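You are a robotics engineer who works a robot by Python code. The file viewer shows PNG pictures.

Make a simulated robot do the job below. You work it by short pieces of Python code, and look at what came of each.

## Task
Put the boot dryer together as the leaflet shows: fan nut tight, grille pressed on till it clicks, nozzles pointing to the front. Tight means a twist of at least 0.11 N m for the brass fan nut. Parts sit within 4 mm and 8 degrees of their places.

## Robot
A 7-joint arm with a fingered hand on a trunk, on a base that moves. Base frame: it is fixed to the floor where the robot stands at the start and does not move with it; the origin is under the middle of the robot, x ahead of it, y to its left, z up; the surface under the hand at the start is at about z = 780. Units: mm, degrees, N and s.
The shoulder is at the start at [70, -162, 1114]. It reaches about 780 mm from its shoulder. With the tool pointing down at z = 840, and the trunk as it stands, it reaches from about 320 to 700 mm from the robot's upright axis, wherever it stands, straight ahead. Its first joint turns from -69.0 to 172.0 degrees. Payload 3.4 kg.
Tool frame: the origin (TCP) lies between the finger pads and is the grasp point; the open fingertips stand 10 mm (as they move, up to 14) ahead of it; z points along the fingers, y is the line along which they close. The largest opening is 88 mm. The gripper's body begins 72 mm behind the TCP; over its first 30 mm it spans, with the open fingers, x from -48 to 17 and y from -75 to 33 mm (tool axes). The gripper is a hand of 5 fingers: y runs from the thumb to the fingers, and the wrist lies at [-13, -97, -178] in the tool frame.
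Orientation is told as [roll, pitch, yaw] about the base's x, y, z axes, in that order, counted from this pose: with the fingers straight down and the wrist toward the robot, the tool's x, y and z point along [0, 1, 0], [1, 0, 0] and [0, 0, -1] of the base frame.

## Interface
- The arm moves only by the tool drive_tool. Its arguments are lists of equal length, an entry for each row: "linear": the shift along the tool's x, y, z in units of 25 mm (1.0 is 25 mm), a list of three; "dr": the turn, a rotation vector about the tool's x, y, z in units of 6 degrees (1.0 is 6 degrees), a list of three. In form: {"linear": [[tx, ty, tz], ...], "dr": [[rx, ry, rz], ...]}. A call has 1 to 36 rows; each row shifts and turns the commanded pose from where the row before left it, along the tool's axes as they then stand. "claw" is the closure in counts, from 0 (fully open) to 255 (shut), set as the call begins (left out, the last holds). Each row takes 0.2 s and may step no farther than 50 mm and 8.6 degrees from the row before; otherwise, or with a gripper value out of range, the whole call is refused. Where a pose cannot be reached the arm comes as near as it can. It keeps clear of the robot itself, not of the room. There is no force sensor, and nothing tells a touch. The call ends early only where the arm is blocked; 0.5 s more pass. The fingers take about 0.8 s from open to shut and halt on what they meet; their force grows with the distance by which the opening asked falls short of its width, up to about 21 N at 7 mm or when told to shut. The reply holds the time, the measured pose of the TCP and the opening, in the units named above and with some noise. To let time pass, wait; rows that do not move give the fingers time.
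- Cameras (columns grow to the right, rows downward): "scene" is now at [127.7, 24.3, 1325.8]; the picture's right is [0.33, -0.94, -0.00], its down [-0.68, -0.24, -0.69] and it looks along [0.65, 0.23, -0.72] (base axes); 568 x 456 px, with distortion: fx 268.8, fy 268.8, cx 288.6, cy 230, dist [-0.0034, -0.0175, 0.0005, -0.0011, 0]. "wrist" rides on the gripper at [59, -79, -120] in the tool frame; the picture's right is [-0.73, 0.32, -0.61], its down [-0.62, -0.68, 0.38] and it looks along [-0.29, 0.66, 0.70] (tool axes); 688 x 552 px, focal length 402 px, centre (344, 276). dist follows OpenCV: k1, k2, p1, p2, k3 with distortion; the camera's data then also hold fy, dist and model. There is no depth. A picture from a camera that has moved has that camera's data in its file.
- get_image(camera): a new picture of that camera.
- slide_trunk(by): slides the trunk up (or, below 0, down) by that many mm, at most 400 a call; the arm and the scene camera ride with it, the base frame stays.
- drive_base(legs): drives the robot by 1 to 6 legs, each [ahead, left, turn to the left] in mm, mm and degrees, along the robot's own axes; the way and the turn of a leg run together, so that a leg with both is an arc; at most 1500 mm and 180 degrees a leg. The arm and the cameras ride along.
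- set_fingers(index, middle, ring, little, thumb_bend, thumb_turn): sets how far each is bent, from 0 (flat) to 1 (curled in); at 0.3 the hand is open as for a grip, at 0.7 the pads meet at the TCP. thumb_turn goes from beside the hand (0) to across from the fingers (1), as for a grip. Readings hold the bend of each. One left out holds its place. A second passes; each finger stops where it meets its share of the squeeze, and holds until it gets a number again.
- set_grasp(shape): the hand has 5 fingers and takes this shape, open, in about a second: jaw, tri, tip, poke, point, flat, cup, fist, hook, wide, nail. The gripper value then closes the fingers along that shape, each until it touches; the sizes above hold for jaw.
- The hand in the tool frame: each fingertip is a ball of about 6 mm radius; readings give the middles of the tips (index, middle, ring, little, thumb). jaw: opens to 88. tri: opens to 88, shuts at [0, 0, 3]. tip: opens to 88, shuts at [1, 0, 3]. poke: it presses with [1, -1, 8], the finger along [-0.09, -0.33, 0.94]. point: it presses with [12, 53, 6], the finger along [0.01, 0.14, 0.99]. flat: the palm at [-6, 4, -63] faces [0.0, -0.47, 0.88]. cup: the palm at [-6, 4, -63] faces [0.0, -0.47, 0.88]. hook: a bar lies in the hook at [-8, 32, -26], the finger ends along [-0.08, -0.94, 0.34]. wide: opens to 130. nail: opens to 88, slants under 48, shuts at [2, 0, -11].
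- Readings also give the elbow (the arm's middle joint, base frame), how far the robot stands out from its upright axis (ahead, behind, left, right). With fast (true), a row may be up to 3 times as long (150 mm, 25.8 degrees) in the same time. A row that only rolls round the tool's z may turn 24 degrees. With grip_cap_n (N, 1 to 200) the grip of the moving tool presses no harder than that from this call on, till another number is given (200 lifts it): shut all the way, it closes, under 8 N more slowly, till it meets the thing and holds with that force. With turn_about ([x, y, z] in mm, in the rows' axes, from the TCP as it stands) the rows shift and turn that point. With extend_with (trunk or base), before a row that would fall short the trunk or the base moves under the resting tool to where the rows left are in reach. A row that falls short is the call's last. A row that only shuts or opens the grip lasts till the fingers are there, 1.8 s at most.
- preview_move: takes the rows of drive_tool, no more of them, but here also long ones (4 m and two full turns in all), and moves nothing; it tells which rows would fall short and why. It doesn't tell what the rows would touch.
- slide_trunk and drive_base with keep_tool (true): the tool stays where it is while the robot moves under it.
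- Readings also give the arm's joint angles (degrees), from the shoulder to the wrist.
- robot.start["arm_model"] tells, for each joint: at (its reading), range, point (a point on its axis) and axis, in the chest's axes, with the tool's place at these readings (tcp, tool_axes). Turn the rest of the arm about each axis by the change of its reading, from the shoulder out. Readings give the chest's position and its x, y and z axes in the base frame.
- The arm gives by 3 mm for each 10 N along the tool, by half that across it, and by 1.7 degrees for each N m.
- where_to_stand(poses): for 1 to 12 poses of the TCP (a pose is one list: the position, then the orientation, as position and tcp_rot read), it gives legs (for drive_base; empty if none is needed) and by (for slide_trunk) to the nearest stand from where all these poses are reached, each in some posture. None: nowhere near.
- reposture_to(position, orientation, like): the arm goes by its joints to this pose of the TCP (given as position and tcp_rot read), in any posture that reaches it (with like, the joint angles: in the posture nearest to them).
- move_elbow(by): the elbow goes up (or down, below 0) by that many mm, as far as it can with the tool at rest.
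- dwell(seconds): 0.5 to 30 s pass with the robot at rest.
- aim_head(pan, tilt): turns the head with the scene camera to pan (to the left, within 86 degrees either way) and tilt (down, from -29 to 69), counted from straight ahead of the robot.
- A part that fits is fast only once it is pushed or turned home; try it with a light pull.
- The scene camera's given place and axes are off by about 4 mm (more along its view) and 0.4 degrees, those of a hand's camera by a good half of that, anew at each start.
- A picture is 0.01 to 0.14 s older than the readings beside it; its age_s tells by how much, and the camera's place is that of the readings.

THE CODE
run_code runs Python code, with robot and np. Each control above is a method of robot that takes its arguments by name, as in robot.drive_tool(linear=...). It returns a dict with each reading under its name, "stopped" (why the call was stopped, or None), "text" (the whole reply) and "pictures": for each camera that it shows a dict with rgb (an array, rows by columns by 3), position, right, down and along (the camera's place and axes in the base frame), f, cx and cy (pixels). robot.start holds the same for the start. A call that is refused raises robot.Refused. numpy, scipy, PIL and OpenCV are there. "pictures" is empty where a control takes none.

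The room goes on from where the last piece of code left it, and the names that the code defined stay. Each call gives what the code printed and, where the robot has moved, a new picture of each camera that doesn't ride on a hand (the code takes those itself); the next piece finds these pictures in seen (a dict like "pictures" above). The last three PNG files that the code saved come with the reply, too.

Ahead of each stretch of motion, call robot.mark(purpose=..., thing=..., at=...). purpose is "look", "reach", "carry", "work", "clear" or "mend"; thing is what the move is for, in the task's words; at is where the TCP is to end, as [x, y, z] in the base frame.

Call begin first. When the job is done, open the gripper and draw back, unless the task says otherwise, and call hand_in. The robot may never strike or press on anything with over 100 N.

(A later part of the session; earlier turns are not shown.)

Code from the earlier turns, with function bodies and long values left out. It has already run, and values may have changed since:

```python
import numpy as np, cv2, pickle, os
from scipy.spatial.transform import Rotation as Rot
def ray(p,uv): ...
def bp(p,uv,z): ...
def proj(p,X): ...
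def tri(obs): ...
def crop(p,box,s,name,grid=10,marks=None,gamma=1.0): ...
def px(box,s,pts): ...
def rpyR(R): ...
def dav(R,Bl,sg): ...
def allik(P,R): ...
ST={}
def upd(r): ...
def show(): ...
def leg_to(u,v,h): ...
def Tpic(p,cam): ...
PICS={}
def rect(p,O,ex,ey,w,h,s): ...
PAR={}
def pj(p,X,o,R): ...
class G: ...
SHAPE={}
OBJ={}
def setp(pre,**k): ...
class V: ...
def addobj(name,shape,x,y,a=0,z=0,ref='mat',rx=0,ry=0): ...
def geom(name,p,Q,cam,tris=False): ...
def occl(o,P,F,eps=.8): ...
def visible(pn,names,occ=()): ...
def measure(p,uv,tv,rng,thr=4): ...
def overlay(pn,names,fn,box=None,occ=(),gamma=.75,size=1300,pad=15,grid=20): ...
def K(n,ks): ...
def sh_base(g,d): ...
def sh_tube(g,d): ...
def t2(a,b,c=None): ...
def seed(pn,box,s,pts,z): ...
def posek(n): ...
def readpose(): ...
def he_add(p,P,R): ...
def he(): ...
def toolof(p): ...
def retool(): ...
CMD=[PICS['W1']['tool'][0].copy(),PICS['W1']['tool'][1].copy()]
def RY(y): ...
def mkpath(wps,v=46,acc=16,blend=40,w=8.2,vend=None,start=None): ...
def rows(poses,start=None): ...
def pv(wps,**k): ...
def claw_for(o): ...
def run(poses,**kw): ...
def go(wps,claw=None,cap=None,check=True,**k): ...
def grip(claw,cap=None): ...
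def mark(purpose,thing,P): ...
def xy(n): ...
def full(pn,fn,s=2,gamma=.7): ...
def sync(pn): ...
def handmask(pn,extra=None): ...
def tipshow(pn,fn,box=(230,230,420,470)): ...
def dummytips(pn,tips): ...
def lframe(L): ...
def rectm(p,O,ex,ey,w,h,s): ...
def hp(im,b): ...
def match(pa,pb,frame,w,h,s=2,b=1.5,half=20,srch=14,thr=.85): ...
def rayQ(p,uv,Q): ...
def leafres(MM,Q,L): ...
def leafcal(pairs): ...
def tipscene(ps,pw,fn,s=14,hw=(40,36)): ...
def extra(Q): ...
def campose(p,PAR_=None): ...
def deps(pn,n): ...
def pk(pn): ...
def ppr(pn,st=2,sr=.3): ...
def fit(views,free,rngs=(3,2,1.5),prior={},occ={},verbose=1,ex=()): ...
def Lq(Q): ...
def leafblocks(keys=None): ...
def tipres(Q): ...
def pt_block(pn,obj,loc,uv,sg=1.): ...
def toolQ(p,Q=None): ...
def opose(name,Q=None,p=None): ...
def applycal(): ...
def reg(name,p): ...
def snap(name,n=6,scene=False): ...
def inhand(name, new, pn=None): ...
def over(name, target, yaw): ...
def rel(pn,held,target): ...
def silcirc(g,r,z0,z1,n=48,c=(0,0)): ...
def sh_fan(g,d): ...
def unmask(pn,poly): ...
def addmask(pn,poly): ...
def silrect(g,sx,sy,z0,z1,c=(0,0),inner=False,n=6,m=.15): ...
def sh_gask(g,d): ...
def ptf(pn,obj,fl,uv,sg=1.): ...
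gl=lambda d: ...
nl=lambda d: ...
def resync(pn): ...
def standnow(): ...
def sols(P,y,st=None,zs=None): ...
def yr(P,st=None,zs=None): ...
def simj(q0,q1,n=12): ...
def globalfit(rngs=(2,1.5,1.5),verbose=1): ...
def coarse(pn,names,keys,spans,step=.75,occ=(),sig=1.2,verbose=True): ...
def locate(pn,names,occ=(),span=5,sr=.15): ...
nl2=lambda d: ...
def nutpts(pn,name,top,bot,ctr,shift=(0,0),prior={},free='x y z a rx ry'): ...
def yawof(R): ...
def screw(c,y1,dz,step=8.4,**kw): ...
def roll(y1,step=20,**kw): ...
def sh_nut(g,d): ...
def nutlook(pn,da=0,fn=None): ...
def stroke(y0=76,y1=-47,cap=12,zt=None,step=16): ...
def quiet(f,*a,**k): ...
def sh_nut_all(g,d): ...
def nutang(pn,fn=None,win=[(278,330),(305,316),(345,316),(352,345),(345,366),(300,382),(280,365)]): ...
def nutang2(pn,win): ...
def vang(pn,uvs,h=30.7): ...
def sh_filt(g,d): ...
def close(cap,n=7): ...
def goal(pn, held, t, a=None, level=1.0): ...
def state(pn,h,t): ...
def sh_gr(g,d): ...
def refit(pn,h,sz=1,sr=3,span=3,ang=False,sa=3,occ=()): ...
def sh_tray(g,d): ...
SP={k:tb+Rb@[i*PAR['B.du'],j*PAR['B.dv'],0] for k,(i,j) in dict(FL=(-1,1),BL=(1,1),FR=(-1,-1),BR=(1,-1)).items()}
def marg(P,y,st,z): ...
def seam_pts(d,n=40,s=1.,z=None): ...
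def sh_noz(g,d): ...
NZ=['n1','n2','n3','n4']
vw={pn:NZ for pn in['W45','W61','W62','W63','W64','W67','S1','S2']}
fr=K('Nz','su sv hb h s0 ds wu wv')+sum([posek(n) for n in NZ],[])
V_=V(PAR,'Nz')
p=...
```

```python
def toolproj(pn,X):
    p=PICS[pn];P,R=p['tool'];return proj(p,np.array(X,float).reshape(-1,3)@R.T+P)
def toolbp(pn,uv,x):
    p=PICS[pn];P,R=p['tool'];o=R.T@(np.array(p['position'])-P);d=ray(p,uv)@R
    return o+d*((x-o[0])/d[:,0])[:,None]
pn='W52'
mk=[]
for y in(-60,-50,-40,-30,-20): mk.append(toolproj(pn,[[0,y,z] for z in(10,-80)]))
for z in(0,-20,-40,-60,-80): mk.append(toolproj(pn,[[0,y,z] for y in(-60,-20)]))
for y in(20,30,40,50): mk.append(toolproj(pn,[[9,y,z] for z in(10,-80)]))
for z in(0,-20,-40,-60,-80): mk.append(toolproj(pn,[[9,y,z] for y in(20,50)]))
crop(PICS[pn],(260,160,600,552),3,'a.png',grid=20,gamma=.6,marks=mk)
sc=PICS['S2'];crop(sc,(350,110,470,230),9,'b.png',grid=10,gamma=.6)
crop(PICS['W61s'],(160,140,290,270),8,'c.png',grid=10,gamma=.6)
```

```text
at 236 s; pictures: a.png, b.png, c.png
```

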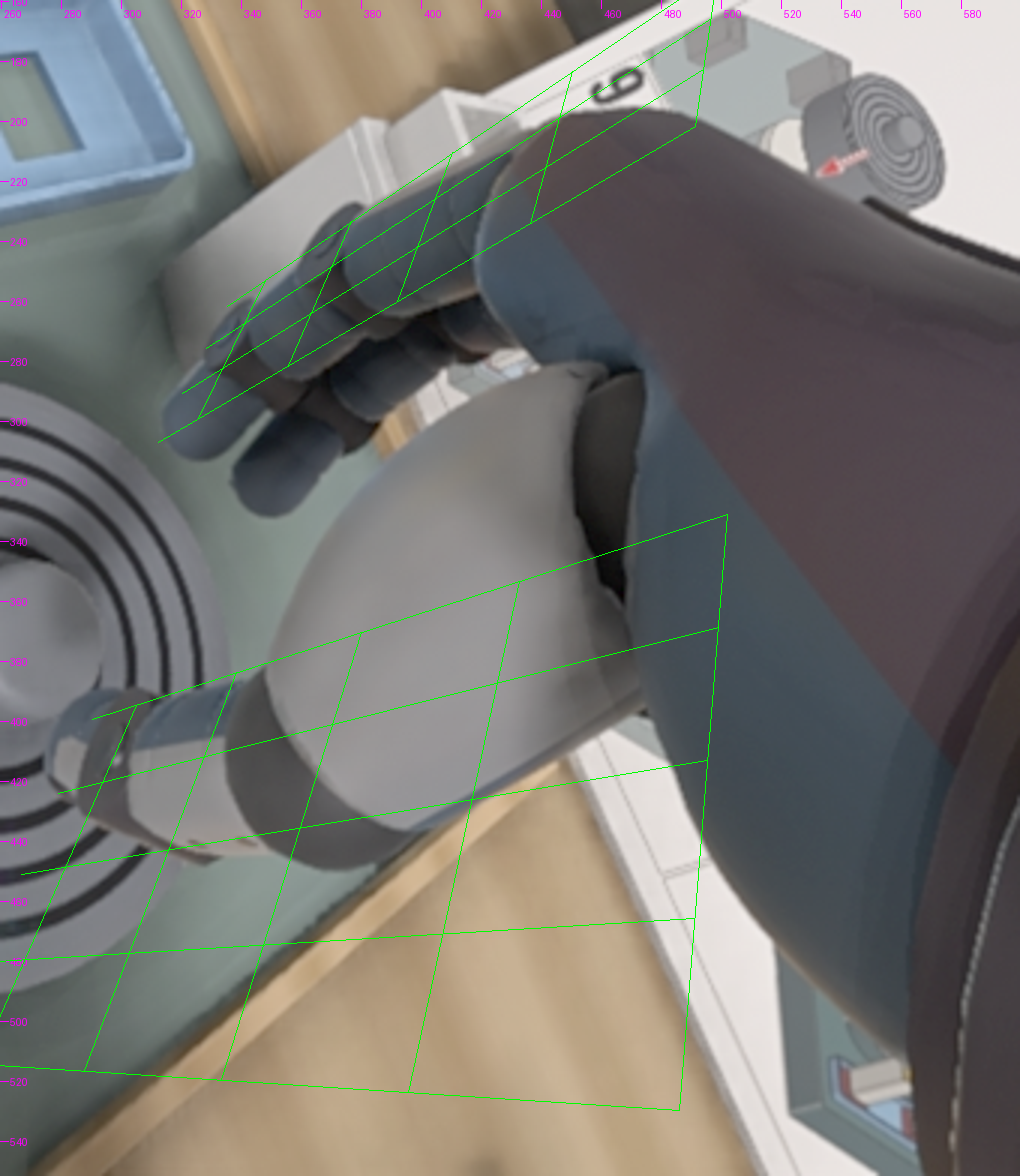

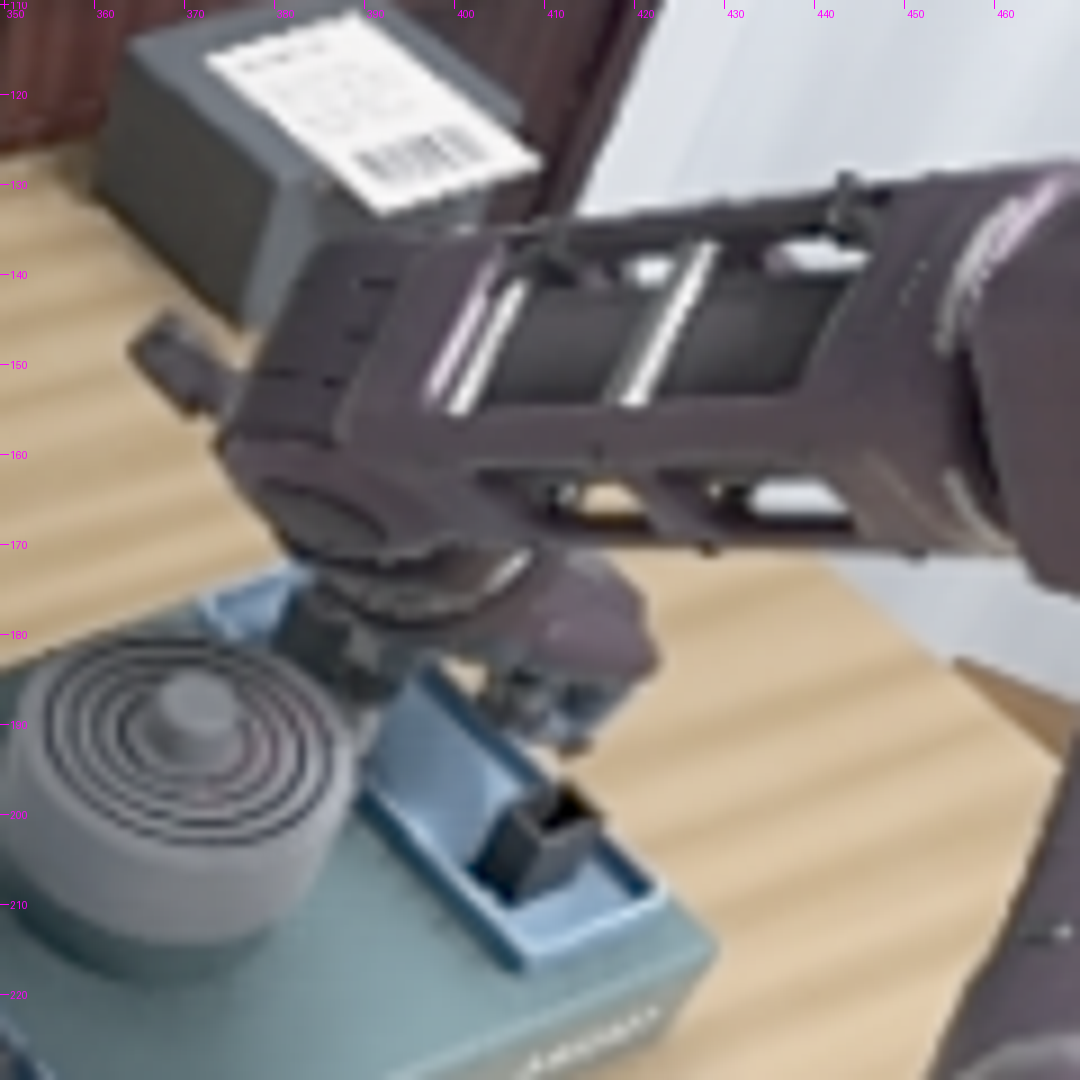

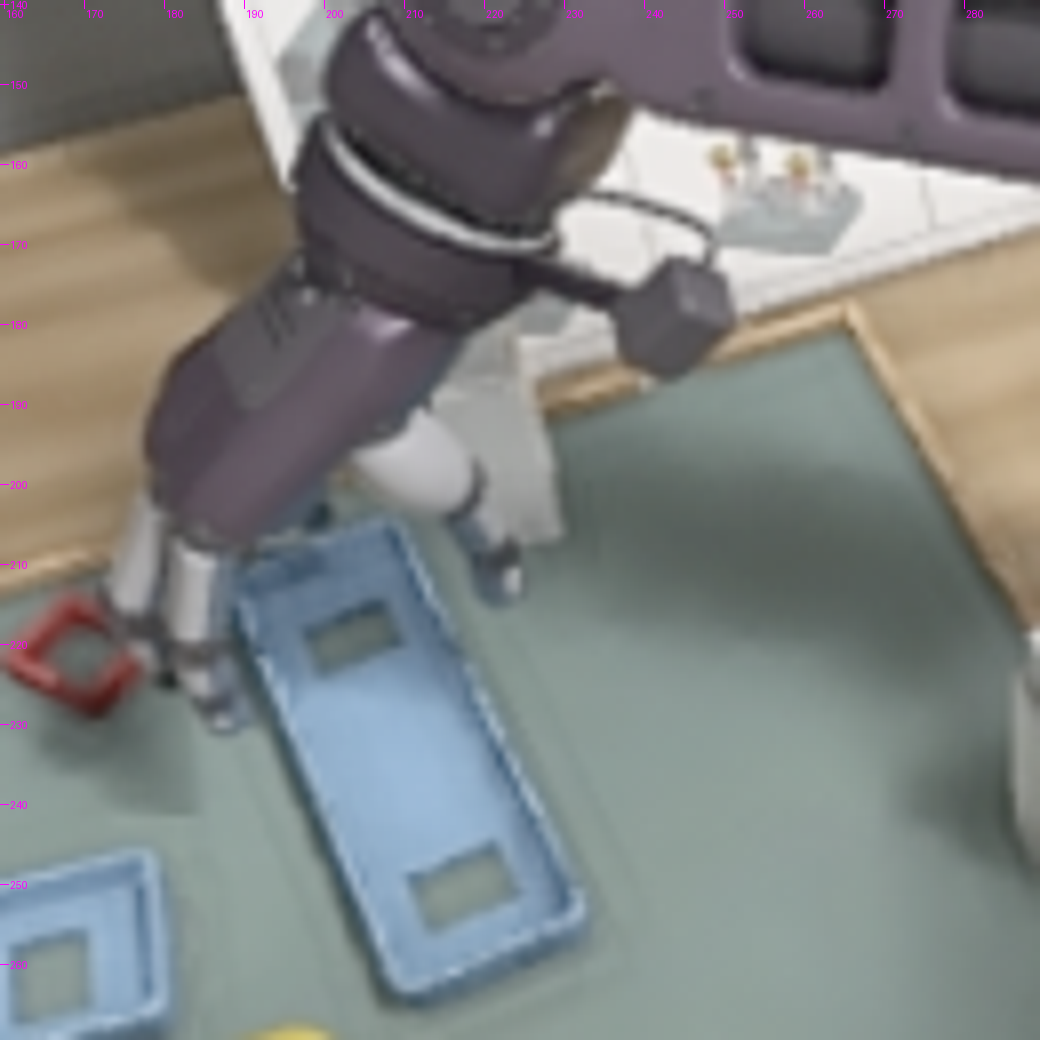

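```python
resync('W72')
def pvl(wps):
    li,dr=rows([(np.array(P,float),RY(y)) for P,y in wps]);r=robot.preview_move(linear=li,dr=dr);print(r['text'].split('\n')[0]);return r
lead=[(CMD[0]+[0,0,50],-90),(np.r_[CMD[0][:2],935],-68),([705,-230,935],-30)]
pvl(lead+[([820,200,900],0),(np.r_[xy('g4')[:2],840],6.6),(np.r_[xy('g4')[:2],796],6.6)])
pvl(lead+[([820,150,900],-45),(np.r_[xy('g3')[:2],840],-53),(np.r_[xy('g3')[:2],796],-53)])
pvl(lead+[([820,250,900],0),(np.r_[xy('k2')[:2],880],5),(np.r_[xy('k2')[:2],830],5)])
for n in['g1','g2','g3','g4']:print(n,xy(n),PAR[n+'.a'])
```

```text
every row is in reach
would fall short: row 6 (row 6: the arm is stretched; short by 5.0 mm and 0.0 degrees; the last pose is in reach with the trunk moved by -50.0 mm; with extend_with the robot looks for a place from which the rows are in reach)
would fall short: row 6 (row 6: joint 2 at its end (1 is at the shoulder); short by 20.0 mm and 0.0 degrees; the last pose is in reach with the trunk moved by -50.0 mm; with extend_with the robot looks for a place from which the rows are in reach)
g1 [572.21 -66.9  786.64] -35.54665206082833
g2 [546.34 199.   786.64] 84.81264781515748
g3 [834.45 170.71 786.64] -53.20461130150454
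g4 [841.59 279.91 786.64] 6.5848904798005705
at 236 s; pictures: scene
```

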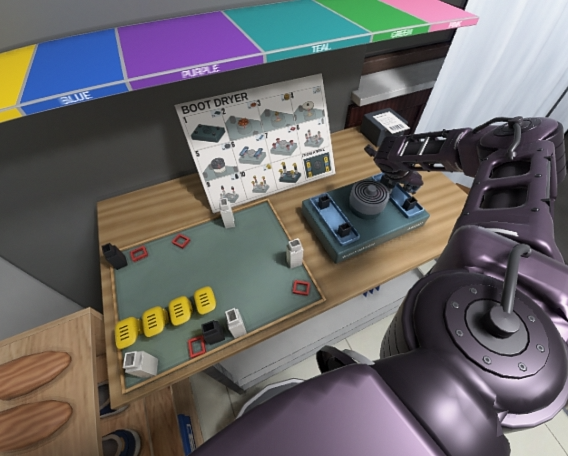

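```python
def release_lift(o,dz,nz=2,R=None,**k):
    ps=[(CMD[0].copy(),CMD[1].copy())]*nz+mkpath([(CMD[0]+np.array(dz if np.ndim(dz) else [0,0,dz]),R)],**k)
    return run(ps,claw=claw_for(o),grip_cap_n=200)
mark('clear','blue tray',CMD[0]+[0,0,50])
release_lift(66,50,v=22,acc=10,vend=20)
snap('W73')
locate('W73',['base','grS'],occ=['grS','tBS'],span=4)
fit({'W73':['tBS']},K('tBS','x y z a'),rngs=(3,2,1.5),occ={'W73':['base','grS']})
resync('W73')
Pg=np.r_[xy('g4')[:2]+[-.5,0],797.0];yg=PAR['g4.a']
w=[(np.r_[CMD[0][:2]+[0,10],938],-66),([705,-230,938],-28),(Pg+[-15,-50,105],yg-3),(Pg+[0,0,40],yg)]
r=pv(w,blend=30)
assert 'every row' in r['text']
mark('reach','red gasket',Pg)
go(w,claw=claw_for(36),blend=30)
snap('W74')
locate('W74',['g4','k2','g3'],span=5)
overlay('W74',['g4','k2','g3'],'a.png',box=(0,0,688,552))
```

```text
W73 t 238.7 tcp [ 693.15 -432.73  898.36] rpy [  0.48  -0.01 -90.7 ] err [-0.22 -1.2   0.94] [-0.09  0.   -0.35] readerr [-0.75 -0.54 -0.63] open 66.6 q [90.0, 83.3, -116.8, 80.1, 56.2, -73.1, 112.4]
coarse W73 [-0.25  0.5  -2.5 ] 4.96
 [W73] tx=0.01(0.4) ty=0.56(0.3) tz=-0.39(0.3) rx=0.11 ry=0.07 rz=0.17
W73/base n43 0.29 | W73/grS n19 0.26
  tool-cmd [-0.13 -0.58  0.47] rpy [  0.4    0.1  -90.53]
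 [tBS] x=0.39 y=-104.48 z=-0.95 a=0.12
W73/tBS n49 0.16
23 rows: every row is in reach
fingertips at the last pose, as now bent (base frame): [[788.0, 487.0, 829.0], [793.0, 473.0, 829.0], [755.0, 446.0, 880.0], [758.0, 436.0, 885.0], [716.0, 454.0, 831.0]]
W74 t 244.3 tcp [843.21 280.06 834.29] rpy [ 0.03 -0.06  6.36] err [ 2.12  0.14 -2.71] [ 0.04 -0.06 -0.23] readerr [ 1.71  1.22 -4.5 ] open 36.6 q [73.5, -4.6, -105.4, 41.3, 50.8, -51.0, 73.2]
coarse W74 [-0.5  -0.5  -1.25] 5.35
 [W74] tx=-0.45(0.3) ty=-0.36 tz=-1.89 rx=-0.04 ry=-0.06 rz=-0.01
W74/g4 n48 0.19 | W74/k2 n55 0.29 | W74/g3 n51 0.14
  tool-cmd [ 1.78 -0.32 -4.49] rpy [-0.01 -0.12  6.34]
at 244 s; pictures: scene, a.png
```

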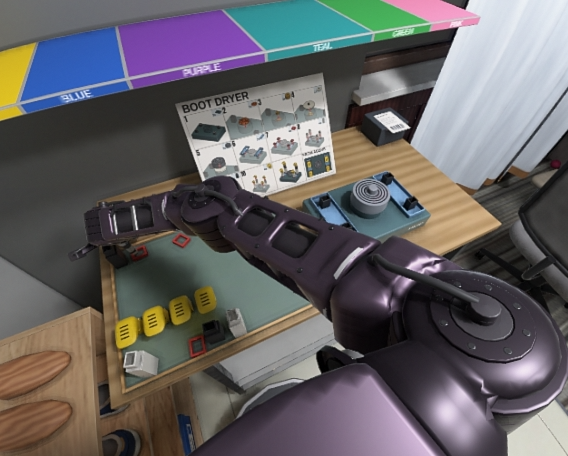

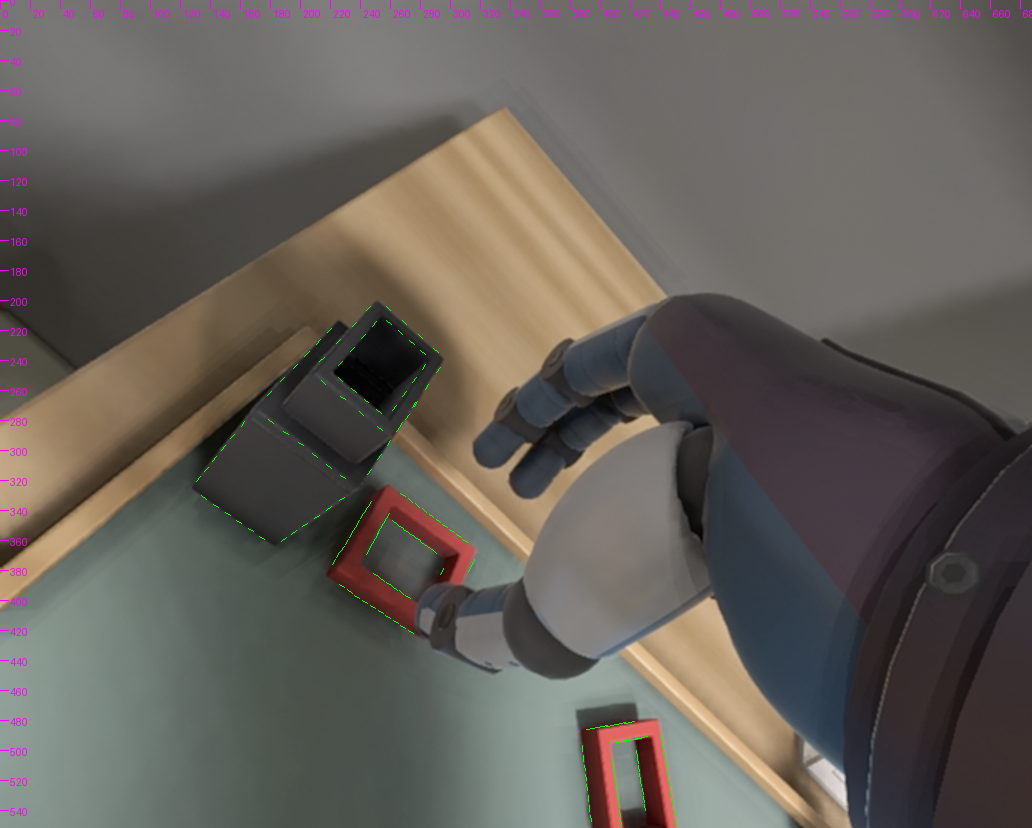

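```python
resync('W74')
go([(Pg+[0,0,18],yg+.2),(Pg,yg+.2)],v=14,acc=9,vend=4,blend=8)
snap('W75')
locate('W75',['g4','k2','g3'],span=3)
overlay('W75',['g4','k2','g3'],'a.png',box=(200,200,480,500))
print(ST['fingertips'])
```

```text
W75 t 245.6 tcp [840.52 280.9  799.01] rpy [ 0.05 -0.09  6.87] err [-0.57  0.98  2.01] [ 0.06 -0.08  0.09] readerr [-0.46 -0.11  0.4 ] open 36.6 q [67.0, -8.7, -100.2, 29.9, 46.5, -46.1, 67.6]
coarse W75 [ 0.  -1.5 -1.5] 5.31
 [W75] tx=0.08 ty=-1.76 tz=-1.35 rx=0.04 ry=-0.01 rz=0.01
W75/g4 n28 0.21 | W75/k2 n57 0.46 | W75/g3 n43 0.16
  tool-cmd [-0.46 -0.67  0.64] rpy [ 0.09 -0.1   6.88]
[[6.6, 23.6, 3.2], [-7.7, 23.4, 3.6], [-20.6, -5.2, -45.7], [-31.5, -6.2, -51.8], [-0.9, -24.0, 1.6]]
at 246 s; pictures: scene, a.png
```

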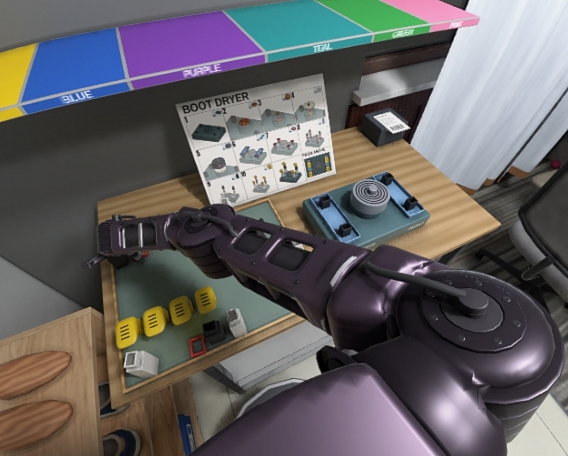

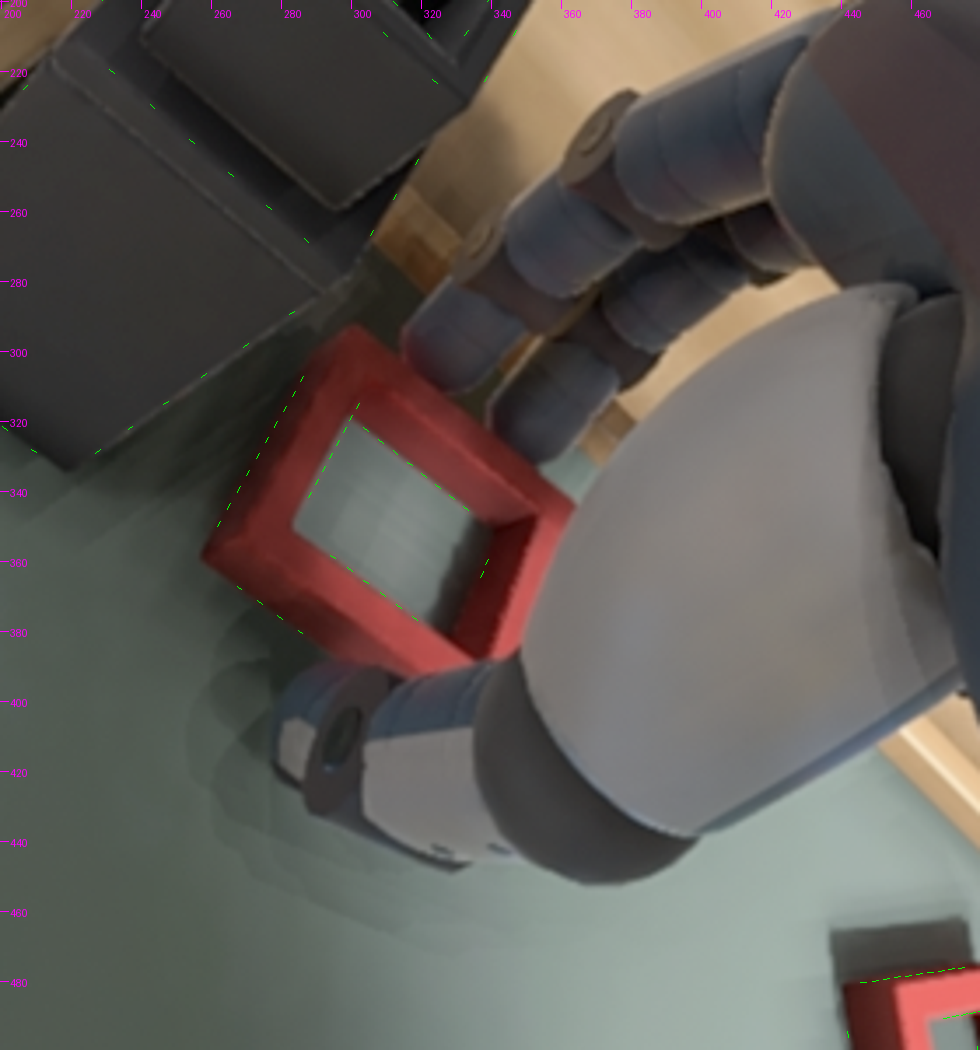

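```python
p=PICS['W75']
mk=[]
for t in([7.2,23.6,3.1],[-7.3,23.6,3.1],[0,-24.2,2.5]):
    c=toolproj('W75',t)[0];d=np.linalg.norm(np.array(p['position'])-(p['tool'][0]+p['tool'][1]@t));r=6*402/d;a=np.linspace(0,2*np.pi,30)
    mk.append(np.c_[c[0]+r*np.cos(a),c[1]+r*np.sin(a)]);mk.append(c)
crop(p,(260,260,400,440),6,'a.png',grid=10,gamma=.6,marks=mk)
print(toolbp('W75',[[328.5,297]],7.2),toolbp('W75',[[353.5,317.5]],-7.3))
```

```text
[[ 7.2  24.    2.54]] [[-7.3  23.37  1.68]]
at 246 s; pictures: a.png
```

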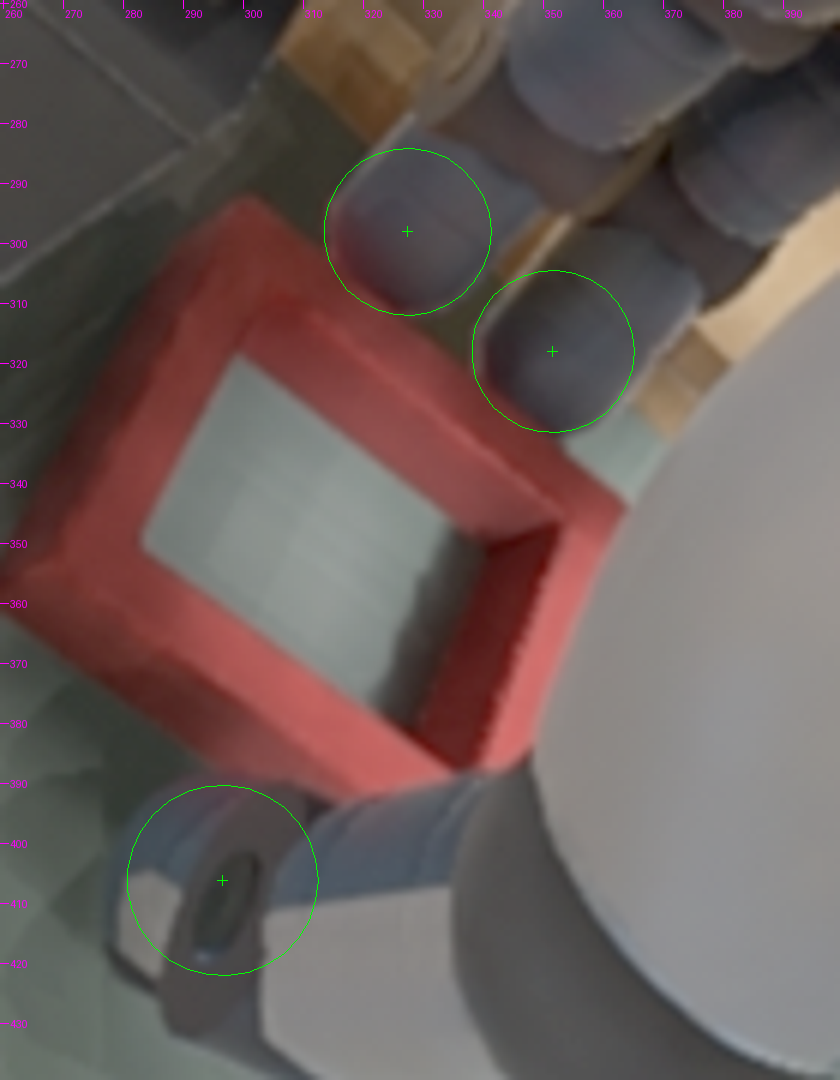

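```python
resync('W75')
P1=CMD[0]+[.3,.3,-1.7]
run([(P1,CMD[1].copy())]*7,claw=255,grip_cap_n=8)
print(ST['opening'],ST['fingertips'])
snap('W76')
locate('W76',['k2','g3'],span=2)
inhand('g4','g4H','W76')
refit('W76','g4H',ang=True,span=1.5)
overlay('W76',['g4H','k2','g3'],'a.png',box=(200,200,480,500))
```

```text
26.3 [[7.6, 18.4, 4.6], [-6.8, 18.6, 3.0], [-20.5, -6.0, -51.6], [-30.9, -5.9, -56.5], [0.0, -19.9, 2.6]]
W76 t 247.2 tcp [840.63 280.84 796.52] rpy [ 0.09 -0.06  6.69] err [-0.3   1.3   0.58] [ 0.1  -0.05 -0.1 ] readerr [0.52 0.68 0.26] open 26.3 q [66.7, -9.4, -100.1, 28.5, 46.7, -45.5, 67.0]
coarse W76 [ 0.25 -1.25 -0.5 ] 5.51
 [W76] tx=-0.12(0.3) ty=-1.41 tz=-0.42 rx=-0.03 ry=-0.09 rz=0.13
W76/k2 n57 0.55 | W76/g3 n44 0.17
  tool-cmd [-0.11  0.01  0.33] rpy [ 0.05 -0.15  6.82]
g4H [ 0.78  0.26 -9.63] -0.23062471132653006
 [g4H] x=-0.52(0.6) y=1.47(0.5) z=-9.85(0.9) rx=0.43(1.8) ry=-0.51(0.5) a=0.57(1.0)
W76/g4H n23 0.05
at 247 s; pictures: scene, a.png
```

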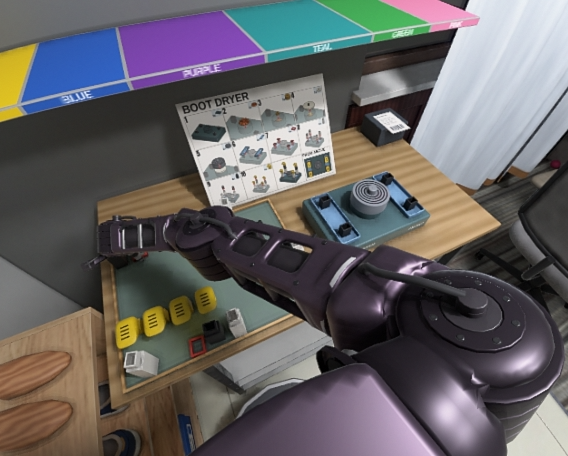

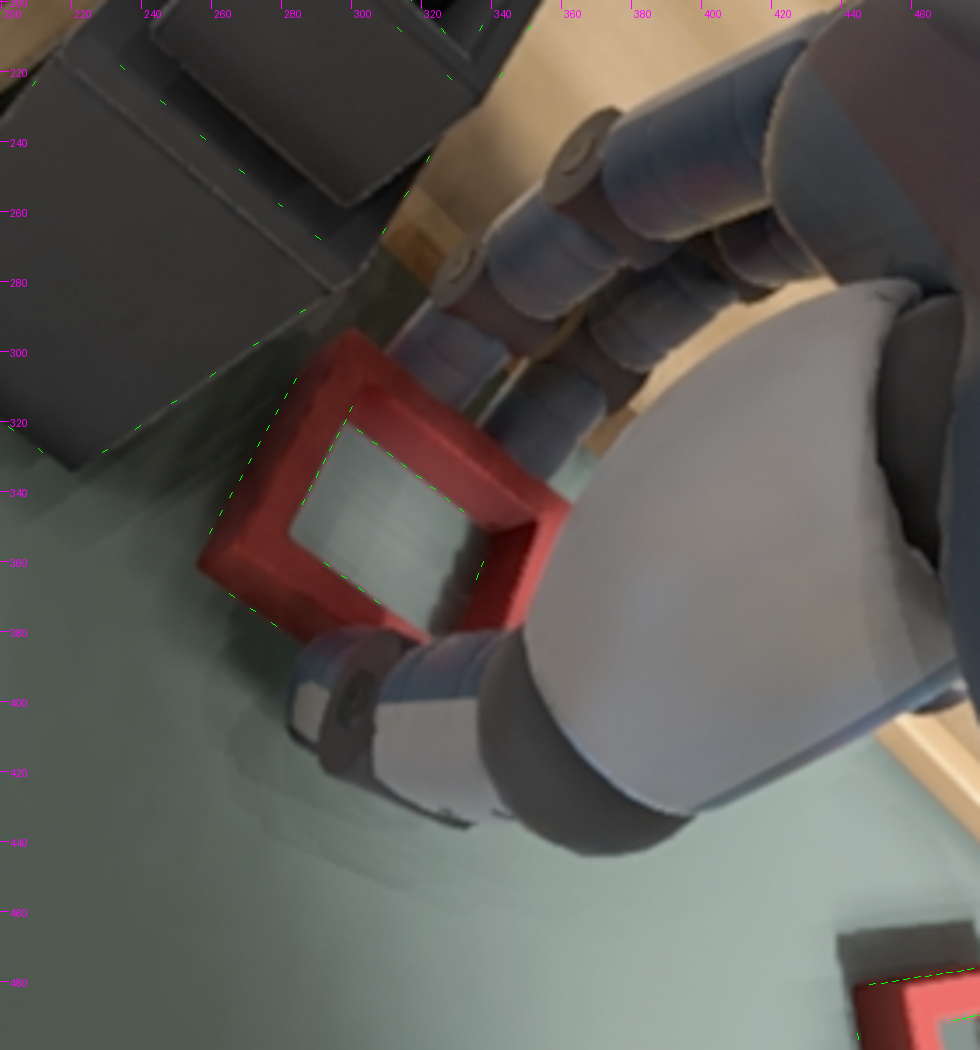

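```python
def lean(y,l):
    # hand leans toward its own +x (index side) by l degrees
    return RY(y)@Rot.from_rotvec([0,-np.radians(l),0]).as_matrix()
print(lean(0,20)@[0,0,-100],lean(85,20)@[0,0,-100])
st,zs=standnow()
for z in(1160,1200):
    print(z,'g2',[round(marg(np.r_[xy('g2')[:2]+[0,15],h],lean(85,20),st,z)) for h in(797,900)],{k:[round(marg(np.r_[SP[k][:2],h],lean(0,20),st,z)) for h in(850,930)] for k in SP})
```

```text
[ 0.   34.2  93.97] [-34.07   2.98  93.97]
1160 g2 [15, 3] {'FL': [13, 7], 'BL': [24, 16], 'FR': [43, 35], 'BR': [54, 49]}
1200 g2 [22, 7] {'FL': [18, 9], 'BL': [27, 19], 'FR': [48, 39], 'BR': [60, 50]}
at 247 s; pictures: none, as the robot has not moved
```

```python
def sh_gh(g,d):
    g.box(d.su,d.sv,0,d.h,hole=(d.iu,d.iv),n=10,m=.08,innerbot=True)
SHAPE['Gh']=sh_gh
for k in 'su sv h iu iv'.split(): PAR['Gh.'+k]=PAR['Gk.'+k]
OBJ['g4H']['shape']='Gh'
resync('W76')
zf=PAR['Tr.f']
tg=SP['BL']+[0,0,zf]
Pt=over('g4H',tg,0);print(Pt)
w=[(CMD[0]+[0,0,30],None),(CMD[0]+[-15,-35,105],None),(np.r_[Pt[:2]+[10,60],915],0),(Pt+[0,0,41],0)]
r=pv(w,blend=25,acc=12)
assert 'every row' in r['text']
mark('carry','red gasket',Pt)
go(w,blend=25,acc=12)
snap('W77')
locate('W77',['base','grS','tAS'],occ=['grS','g4H'],span=6)
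refit('W77','g4H',ang=True,span=2.25,sa=4,sr=5)
state('W77','g4H',tg)
overlay('W77',['g4H','base','grS','tAS'],'a.png',box=(120,200,520,552))
```

```text
[ 747.25 -222.76  847.37]
17 rows: every row is in reach
fingertips at the last pose, as now bent (base frame): [[793.0, -30.0, 886.0], [796.0, -45.0, 887.0], [775.0, -64.0, 942.0], [777.0, -73.0, 947.0], [757.0, -47.0, 887.0]]
W77 t 251.7 tcp [ 745.25 -222.79  891.66] rpy [-0.37 -0.18 -0.22] err [-2.   -0.03  3.29] [-0.37 -0.18 -0.22] readerr [-1.68  0.84  1.33] open 26.4 q [70.5, 84.6, -96.6, 104.2, 48.4, -37.9, 54.1]
coarse W77 [ 0.   -0.75 -2.25] 5.21
 [W77] tx=0.18(0.3) ty=-0.63 tz=-3.42 rx=-0.18 ry=0.01 rz=-0.02
W77/base n25 0.43 | W77/grS n56 0.37 | W77/tAS n26 0.15
  tool-cmd [-1.86 -1.07  0.06] rpy [-0.55 -0.17 -0.24]
 [g4H] x=-0.17(0.4) y=0.89 z=-10.29(0.6) rx=-1.29(0.4) ry=0.26(0.4) a=-0.08(0.3)
W77/g4H n67 0.23
  to target [  1.47   1.75 -40.61] tilt/yaw [-1.84  0.08 -0.32] tips
at 252 s; pictures: scene, a.png
```

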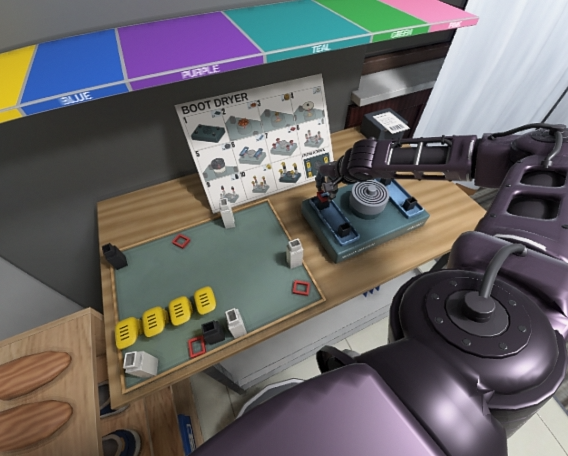

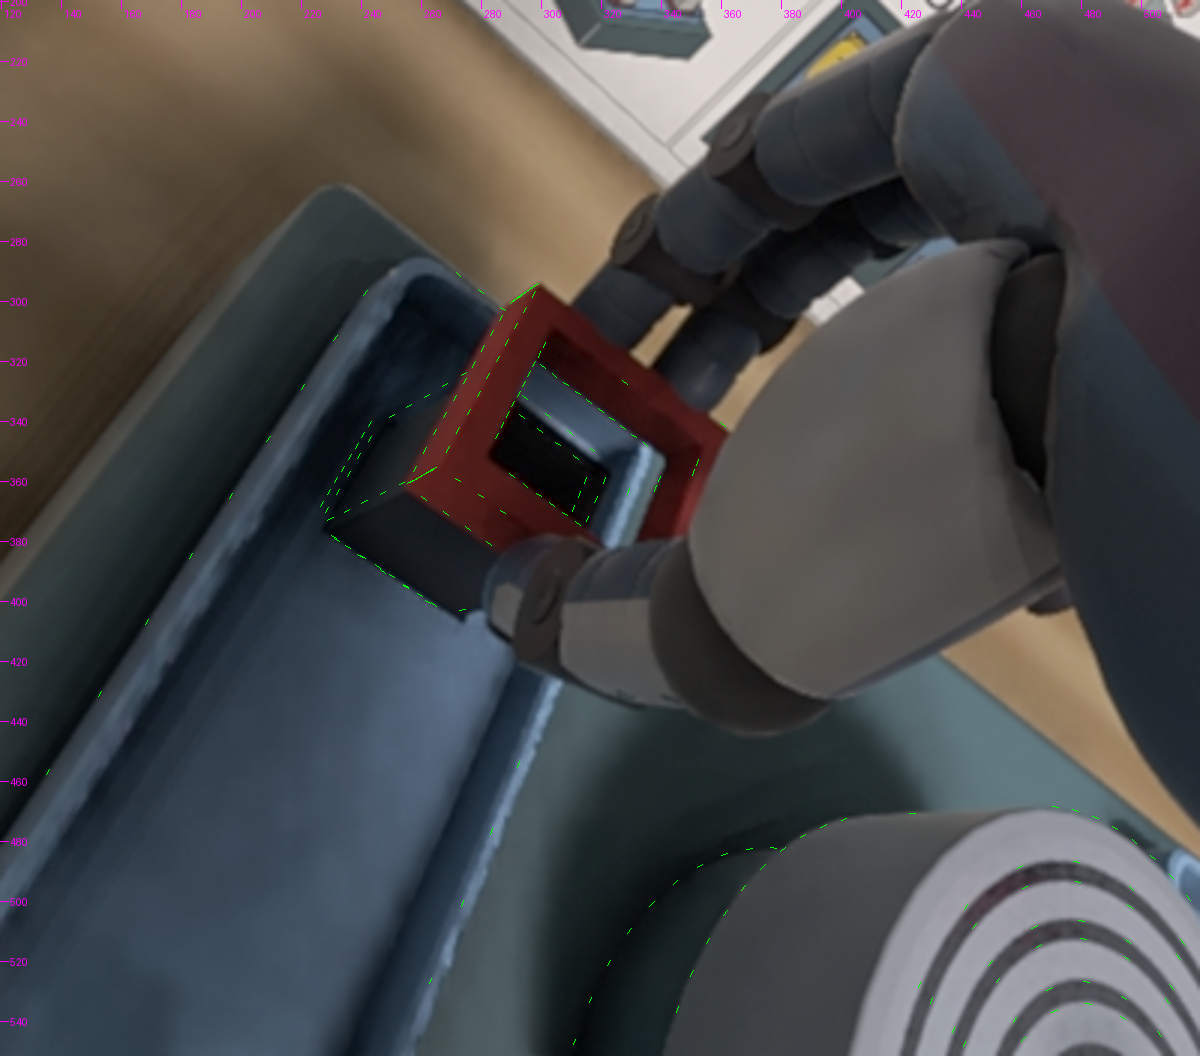

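```python
P,R=goal('W77','g4H',tg,a=PAR['base.a'],level=.5);print(P,rpyR(R))
go([(P+[0,0,35],R),(P+[0,0,23],R)],v=8,acc=5,blend=3)
snap('W78')
locate('W78',['base','grS','tAS'],occ=['grS','g4H'],span=3)
refit('W78','g4H',ang=True,span=1.5,sa=3,sr=5,occ=['base'])
state('W78','g4H',tg)
overlay('W78',['g4H','base','grS','tAS'],'a.png',box=(180,240,420,460))
```

```text
[ 748.72 -221.18  847.74] [ 0.92 -0.05  0.24]
W78 t 253.0 tcp [ 747.67 -218.57  874.29] rpy [ 0.9  -0.19  0.33] err [-1.05  2.6   3.55] [-0.02 -0.15  0.09] readerr [-1.49  2.76  3.66] open 26.4 q [68.5, 83.0, -97.2, 101.7, 47.5, -34.3, 55.3]
coarse W78 [ 0.   -1.5  -0.75] 4.87
 [W78] tx=0.41(0.4) ty=-1.59(0.3) tz=-1.71(0.3) rx=-0.14 ry=0.07 rz=-0.07
W78/base n9 0.70 | W78/grS n33 0.33 | W78/tAS n21 0.15
  tool-cmd [-0.85  0.63  1.88] rpy [ 0.76 -0.12  0.26]
 [g4H] x=-0.40(0.6) y=-0.04(0.3) z=-9.34(0.9) rx=-16.30(0.6) ry=0.84(1.1) a=0.39
W78/g4H n65 0.22
  to target [ -0.76  -0.83 -25.77] tilt/yaw [-15.54   0.81   0.53] tips
at 253 s; pictures: scene, a.png
```

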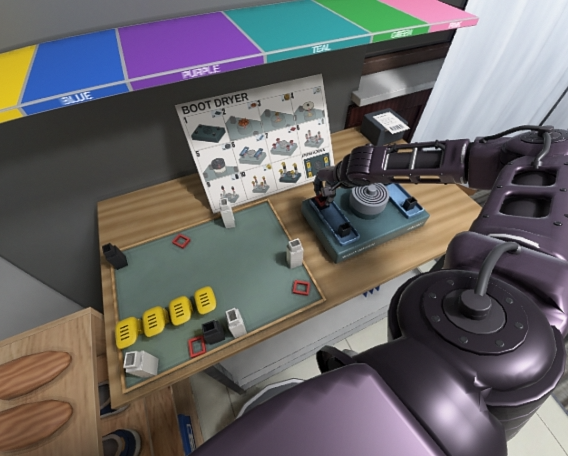

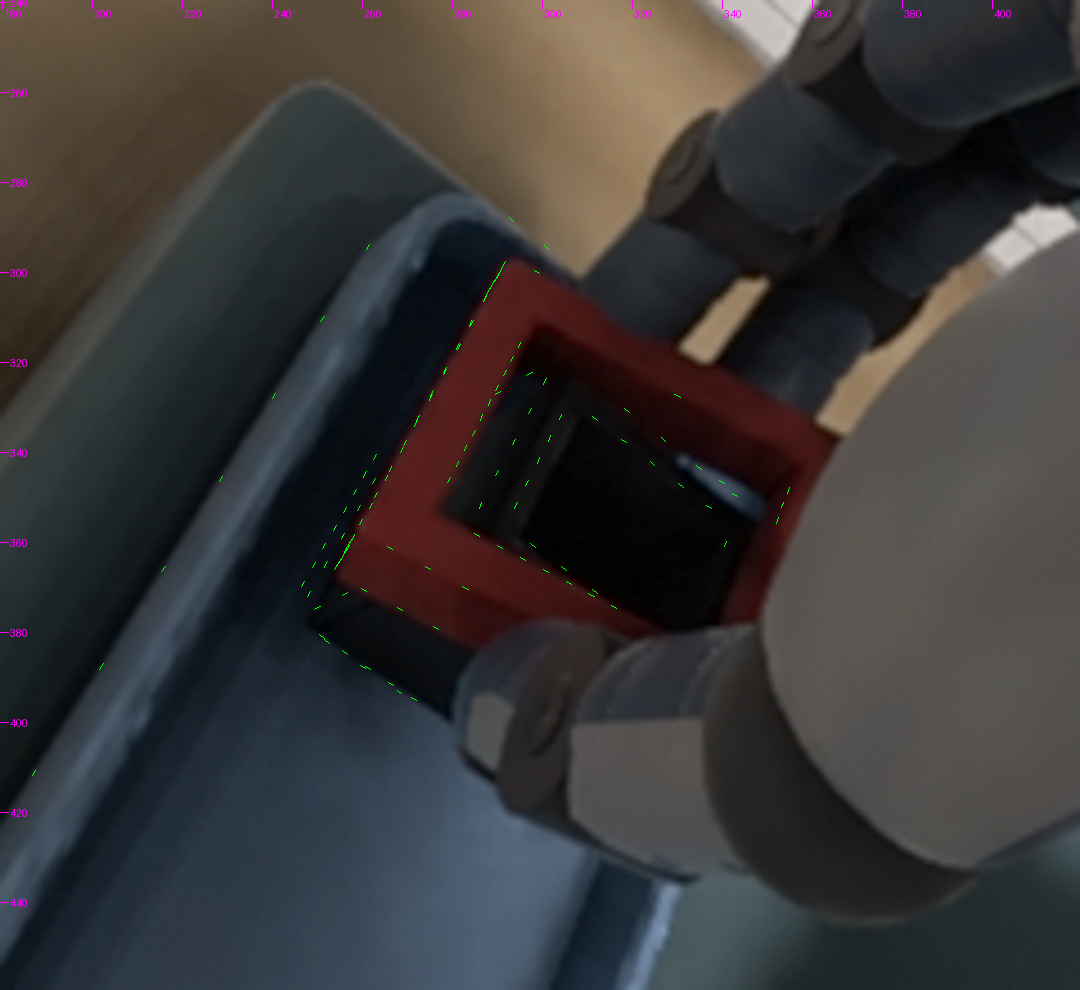

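```python
mark('mend','red gasket',CMD[0]+[0,-2,-6])
Pc=PICS['W78']['tool'][0];R1=Rot.from_rotvec([np.radians(4),0,0]).as_matrix()@CMD[1]
run([(CMD[0]+[-.3,-.9,1.8],Rot.from_rotvec([np.radians(2),0,0]).as_matrix()@CMD[1]),(CMD[0]+[-.6,-2.6,1.8],R1)])
snap('W79')
locate('W79',['base','grS','tAS'],occ=['grS','g4H'],span=3)
def refit2(pn,h,occ=(),span=1.5,sa=3,sr=10,sz=.7):
    coarse(pn,[h],K(h,'x y rx ry a'),[span,span,sa,min(sa,3),3],step=[.75,.75,1.5,1.5,1.5],verbose=False,occ=occ)
    fit({pn:[h]},K(h,'x y z rx ry a'),rngs=(3,2.5,2,1.5),prior={h+'.z':(PAR[h+'.z'],sz),h+'.rx':(PAR[h+'.rx'],sr),h+'.ry':(PAR[h+'.ry'],sr)},occ={pn:occ})
refit2('W79','g4H',occ=['base'],sa=6)
state('W79','g4H',tg)
overlay('W79',['g4H','base','grS','tAS'],'a.png',box=(180,240,420,460),gamma=.55)
```

```text
W79 t 253.8 tcp [ 747.46 -222.24  874.47] rpy [ 4.77 -0.    0.35] err [-0.66  1.54  1.93] [-0.15  0.06  0.11] readerr [-0.47  2.38  0.86] open 26.6 q [68.3, 83.9, -97.5, 99.6, 54.3, -29.7, 50.7]
coarse W79 [-0.75  0.    0.  ] 4.92
 [W79] tx=-0.32(0.3) ty=-0.71(0.3) tz=-1.86(0.3) rx=-0.00 ry=-0.03 rz=-0.18
W79/base n17 0.40 | W79/grS n31 0.53 | W79/tAS n18 0.18
  tool-cmd [-1.05  0.59  0.11] rpy [ 4.77 -0.04  0.17]
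 [g4H] x=-0.07(0.4) y=0.67 z=-9.10(0.7) rx=-15.91(0.7) ry=-0.33(1.6) a=0.07(0.3)
W79/g4H n54 0.39
  to target [ -0.27   0.48 -26.13] tilt/yaw [-11.14  -0.35   0.26] tips
at 254 s; pictures: scene, a.png
```

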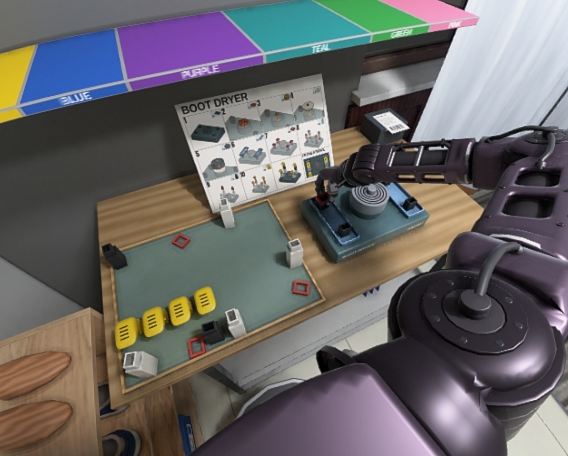

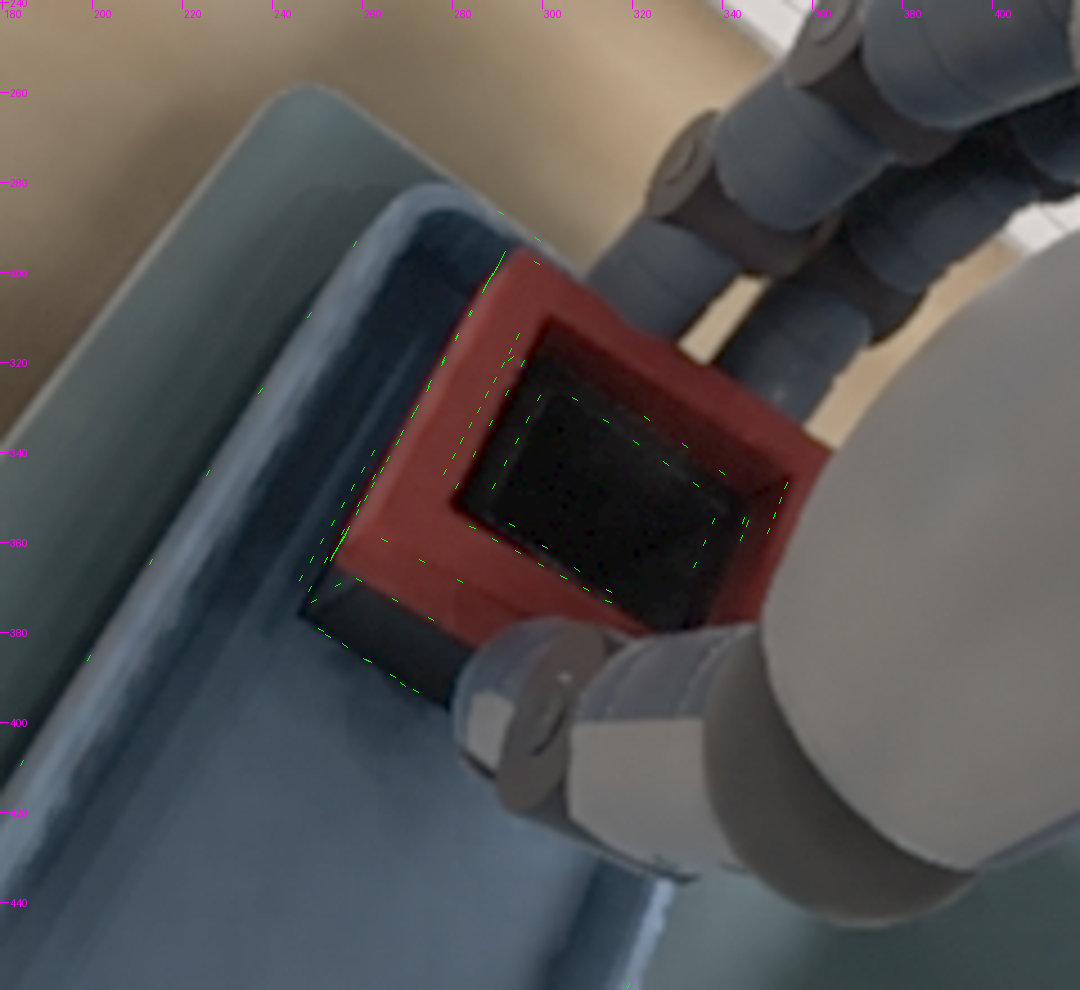

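```python
def score(pn,names,occ=()):
    p=PICS[pn];r=[];n=0
    for nm,(i,uv,tv) in visible(pn,names,occ).items():
        if len(i)==0:continue
        ok,m,nv,w=measure(p,uv,tv,2.5);d=np.abs(((m-uv)*nv).sum(1));r.append(np.where(ok,w*np.exp(-d**2/.8),0))
    r=np.concatenate(r);return r.sum(),r.mean(),len(r)
def multi(pn,h,rxs,occ=(),zp=7.):
    base={k:PAR[k] for k in K(h,'x y z rx ry a')};best=None
    for rx in rxs:
        PAR.update(base);PAR[h+'.y']+=zp*(np.sin(np.radians(rx))-np.sin(np.radians(base[h+'.rx'])));PAR[h+'.rx']=rx
        fit({pn:[h]},K(h,'x y z rx ry a'),rngs=(2.5,2,1.5),prior={h+'.z':(base[h+'.z'],.7),h+'.rx':(rx,8),h+'.ry':(0,3)},occ={pn:occ},verbose=False)
        s=score(pn,[h],occ);v={k:PAR[k] for k in base};print(rx,np.round(s,2),np.round(list(v.values()),2))
        if best is None or s[0]>best[0]:best=(s[0],v)
    PAR.update(best[1])
PAR['g4H.z']=-9.6
multi('W79','g4H',[-16,-13,-10,-7,-4],occ=['base'])
state('W79','g4H',tg)
overlay('W79',['g4H','base','grS','tAS'],'a.png',box=(220,270,380,420),gamma=.5)
```

```text
-16 [38.02  0.54 70.  ] [  0.24   0.55  -9.62 -16.4   -0.07   0.38]
-13 [38.07  0.54 70.  ] [  0.21   0.56  -9.57 -16.33  -0.1    0.35]
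-10 [38.09  0.54 70.  ] [  0.23   0.55  -9.62 -16.33  -0.03   0.35]
-7 [37.88  0.54 70.  ] [  0.24   0.57  -9.62 -16.3   -0.06   0.42]
-4 [42.28  0.66 64.  ] [-0.36  1.   -9.21 -6.77 -0.51  0.65]
  to target [  0.02   0.14 -26.05] tilt/yaw [-2.01 -0.53  0.8 ] tips
at 254 s; pictures: a.png
```

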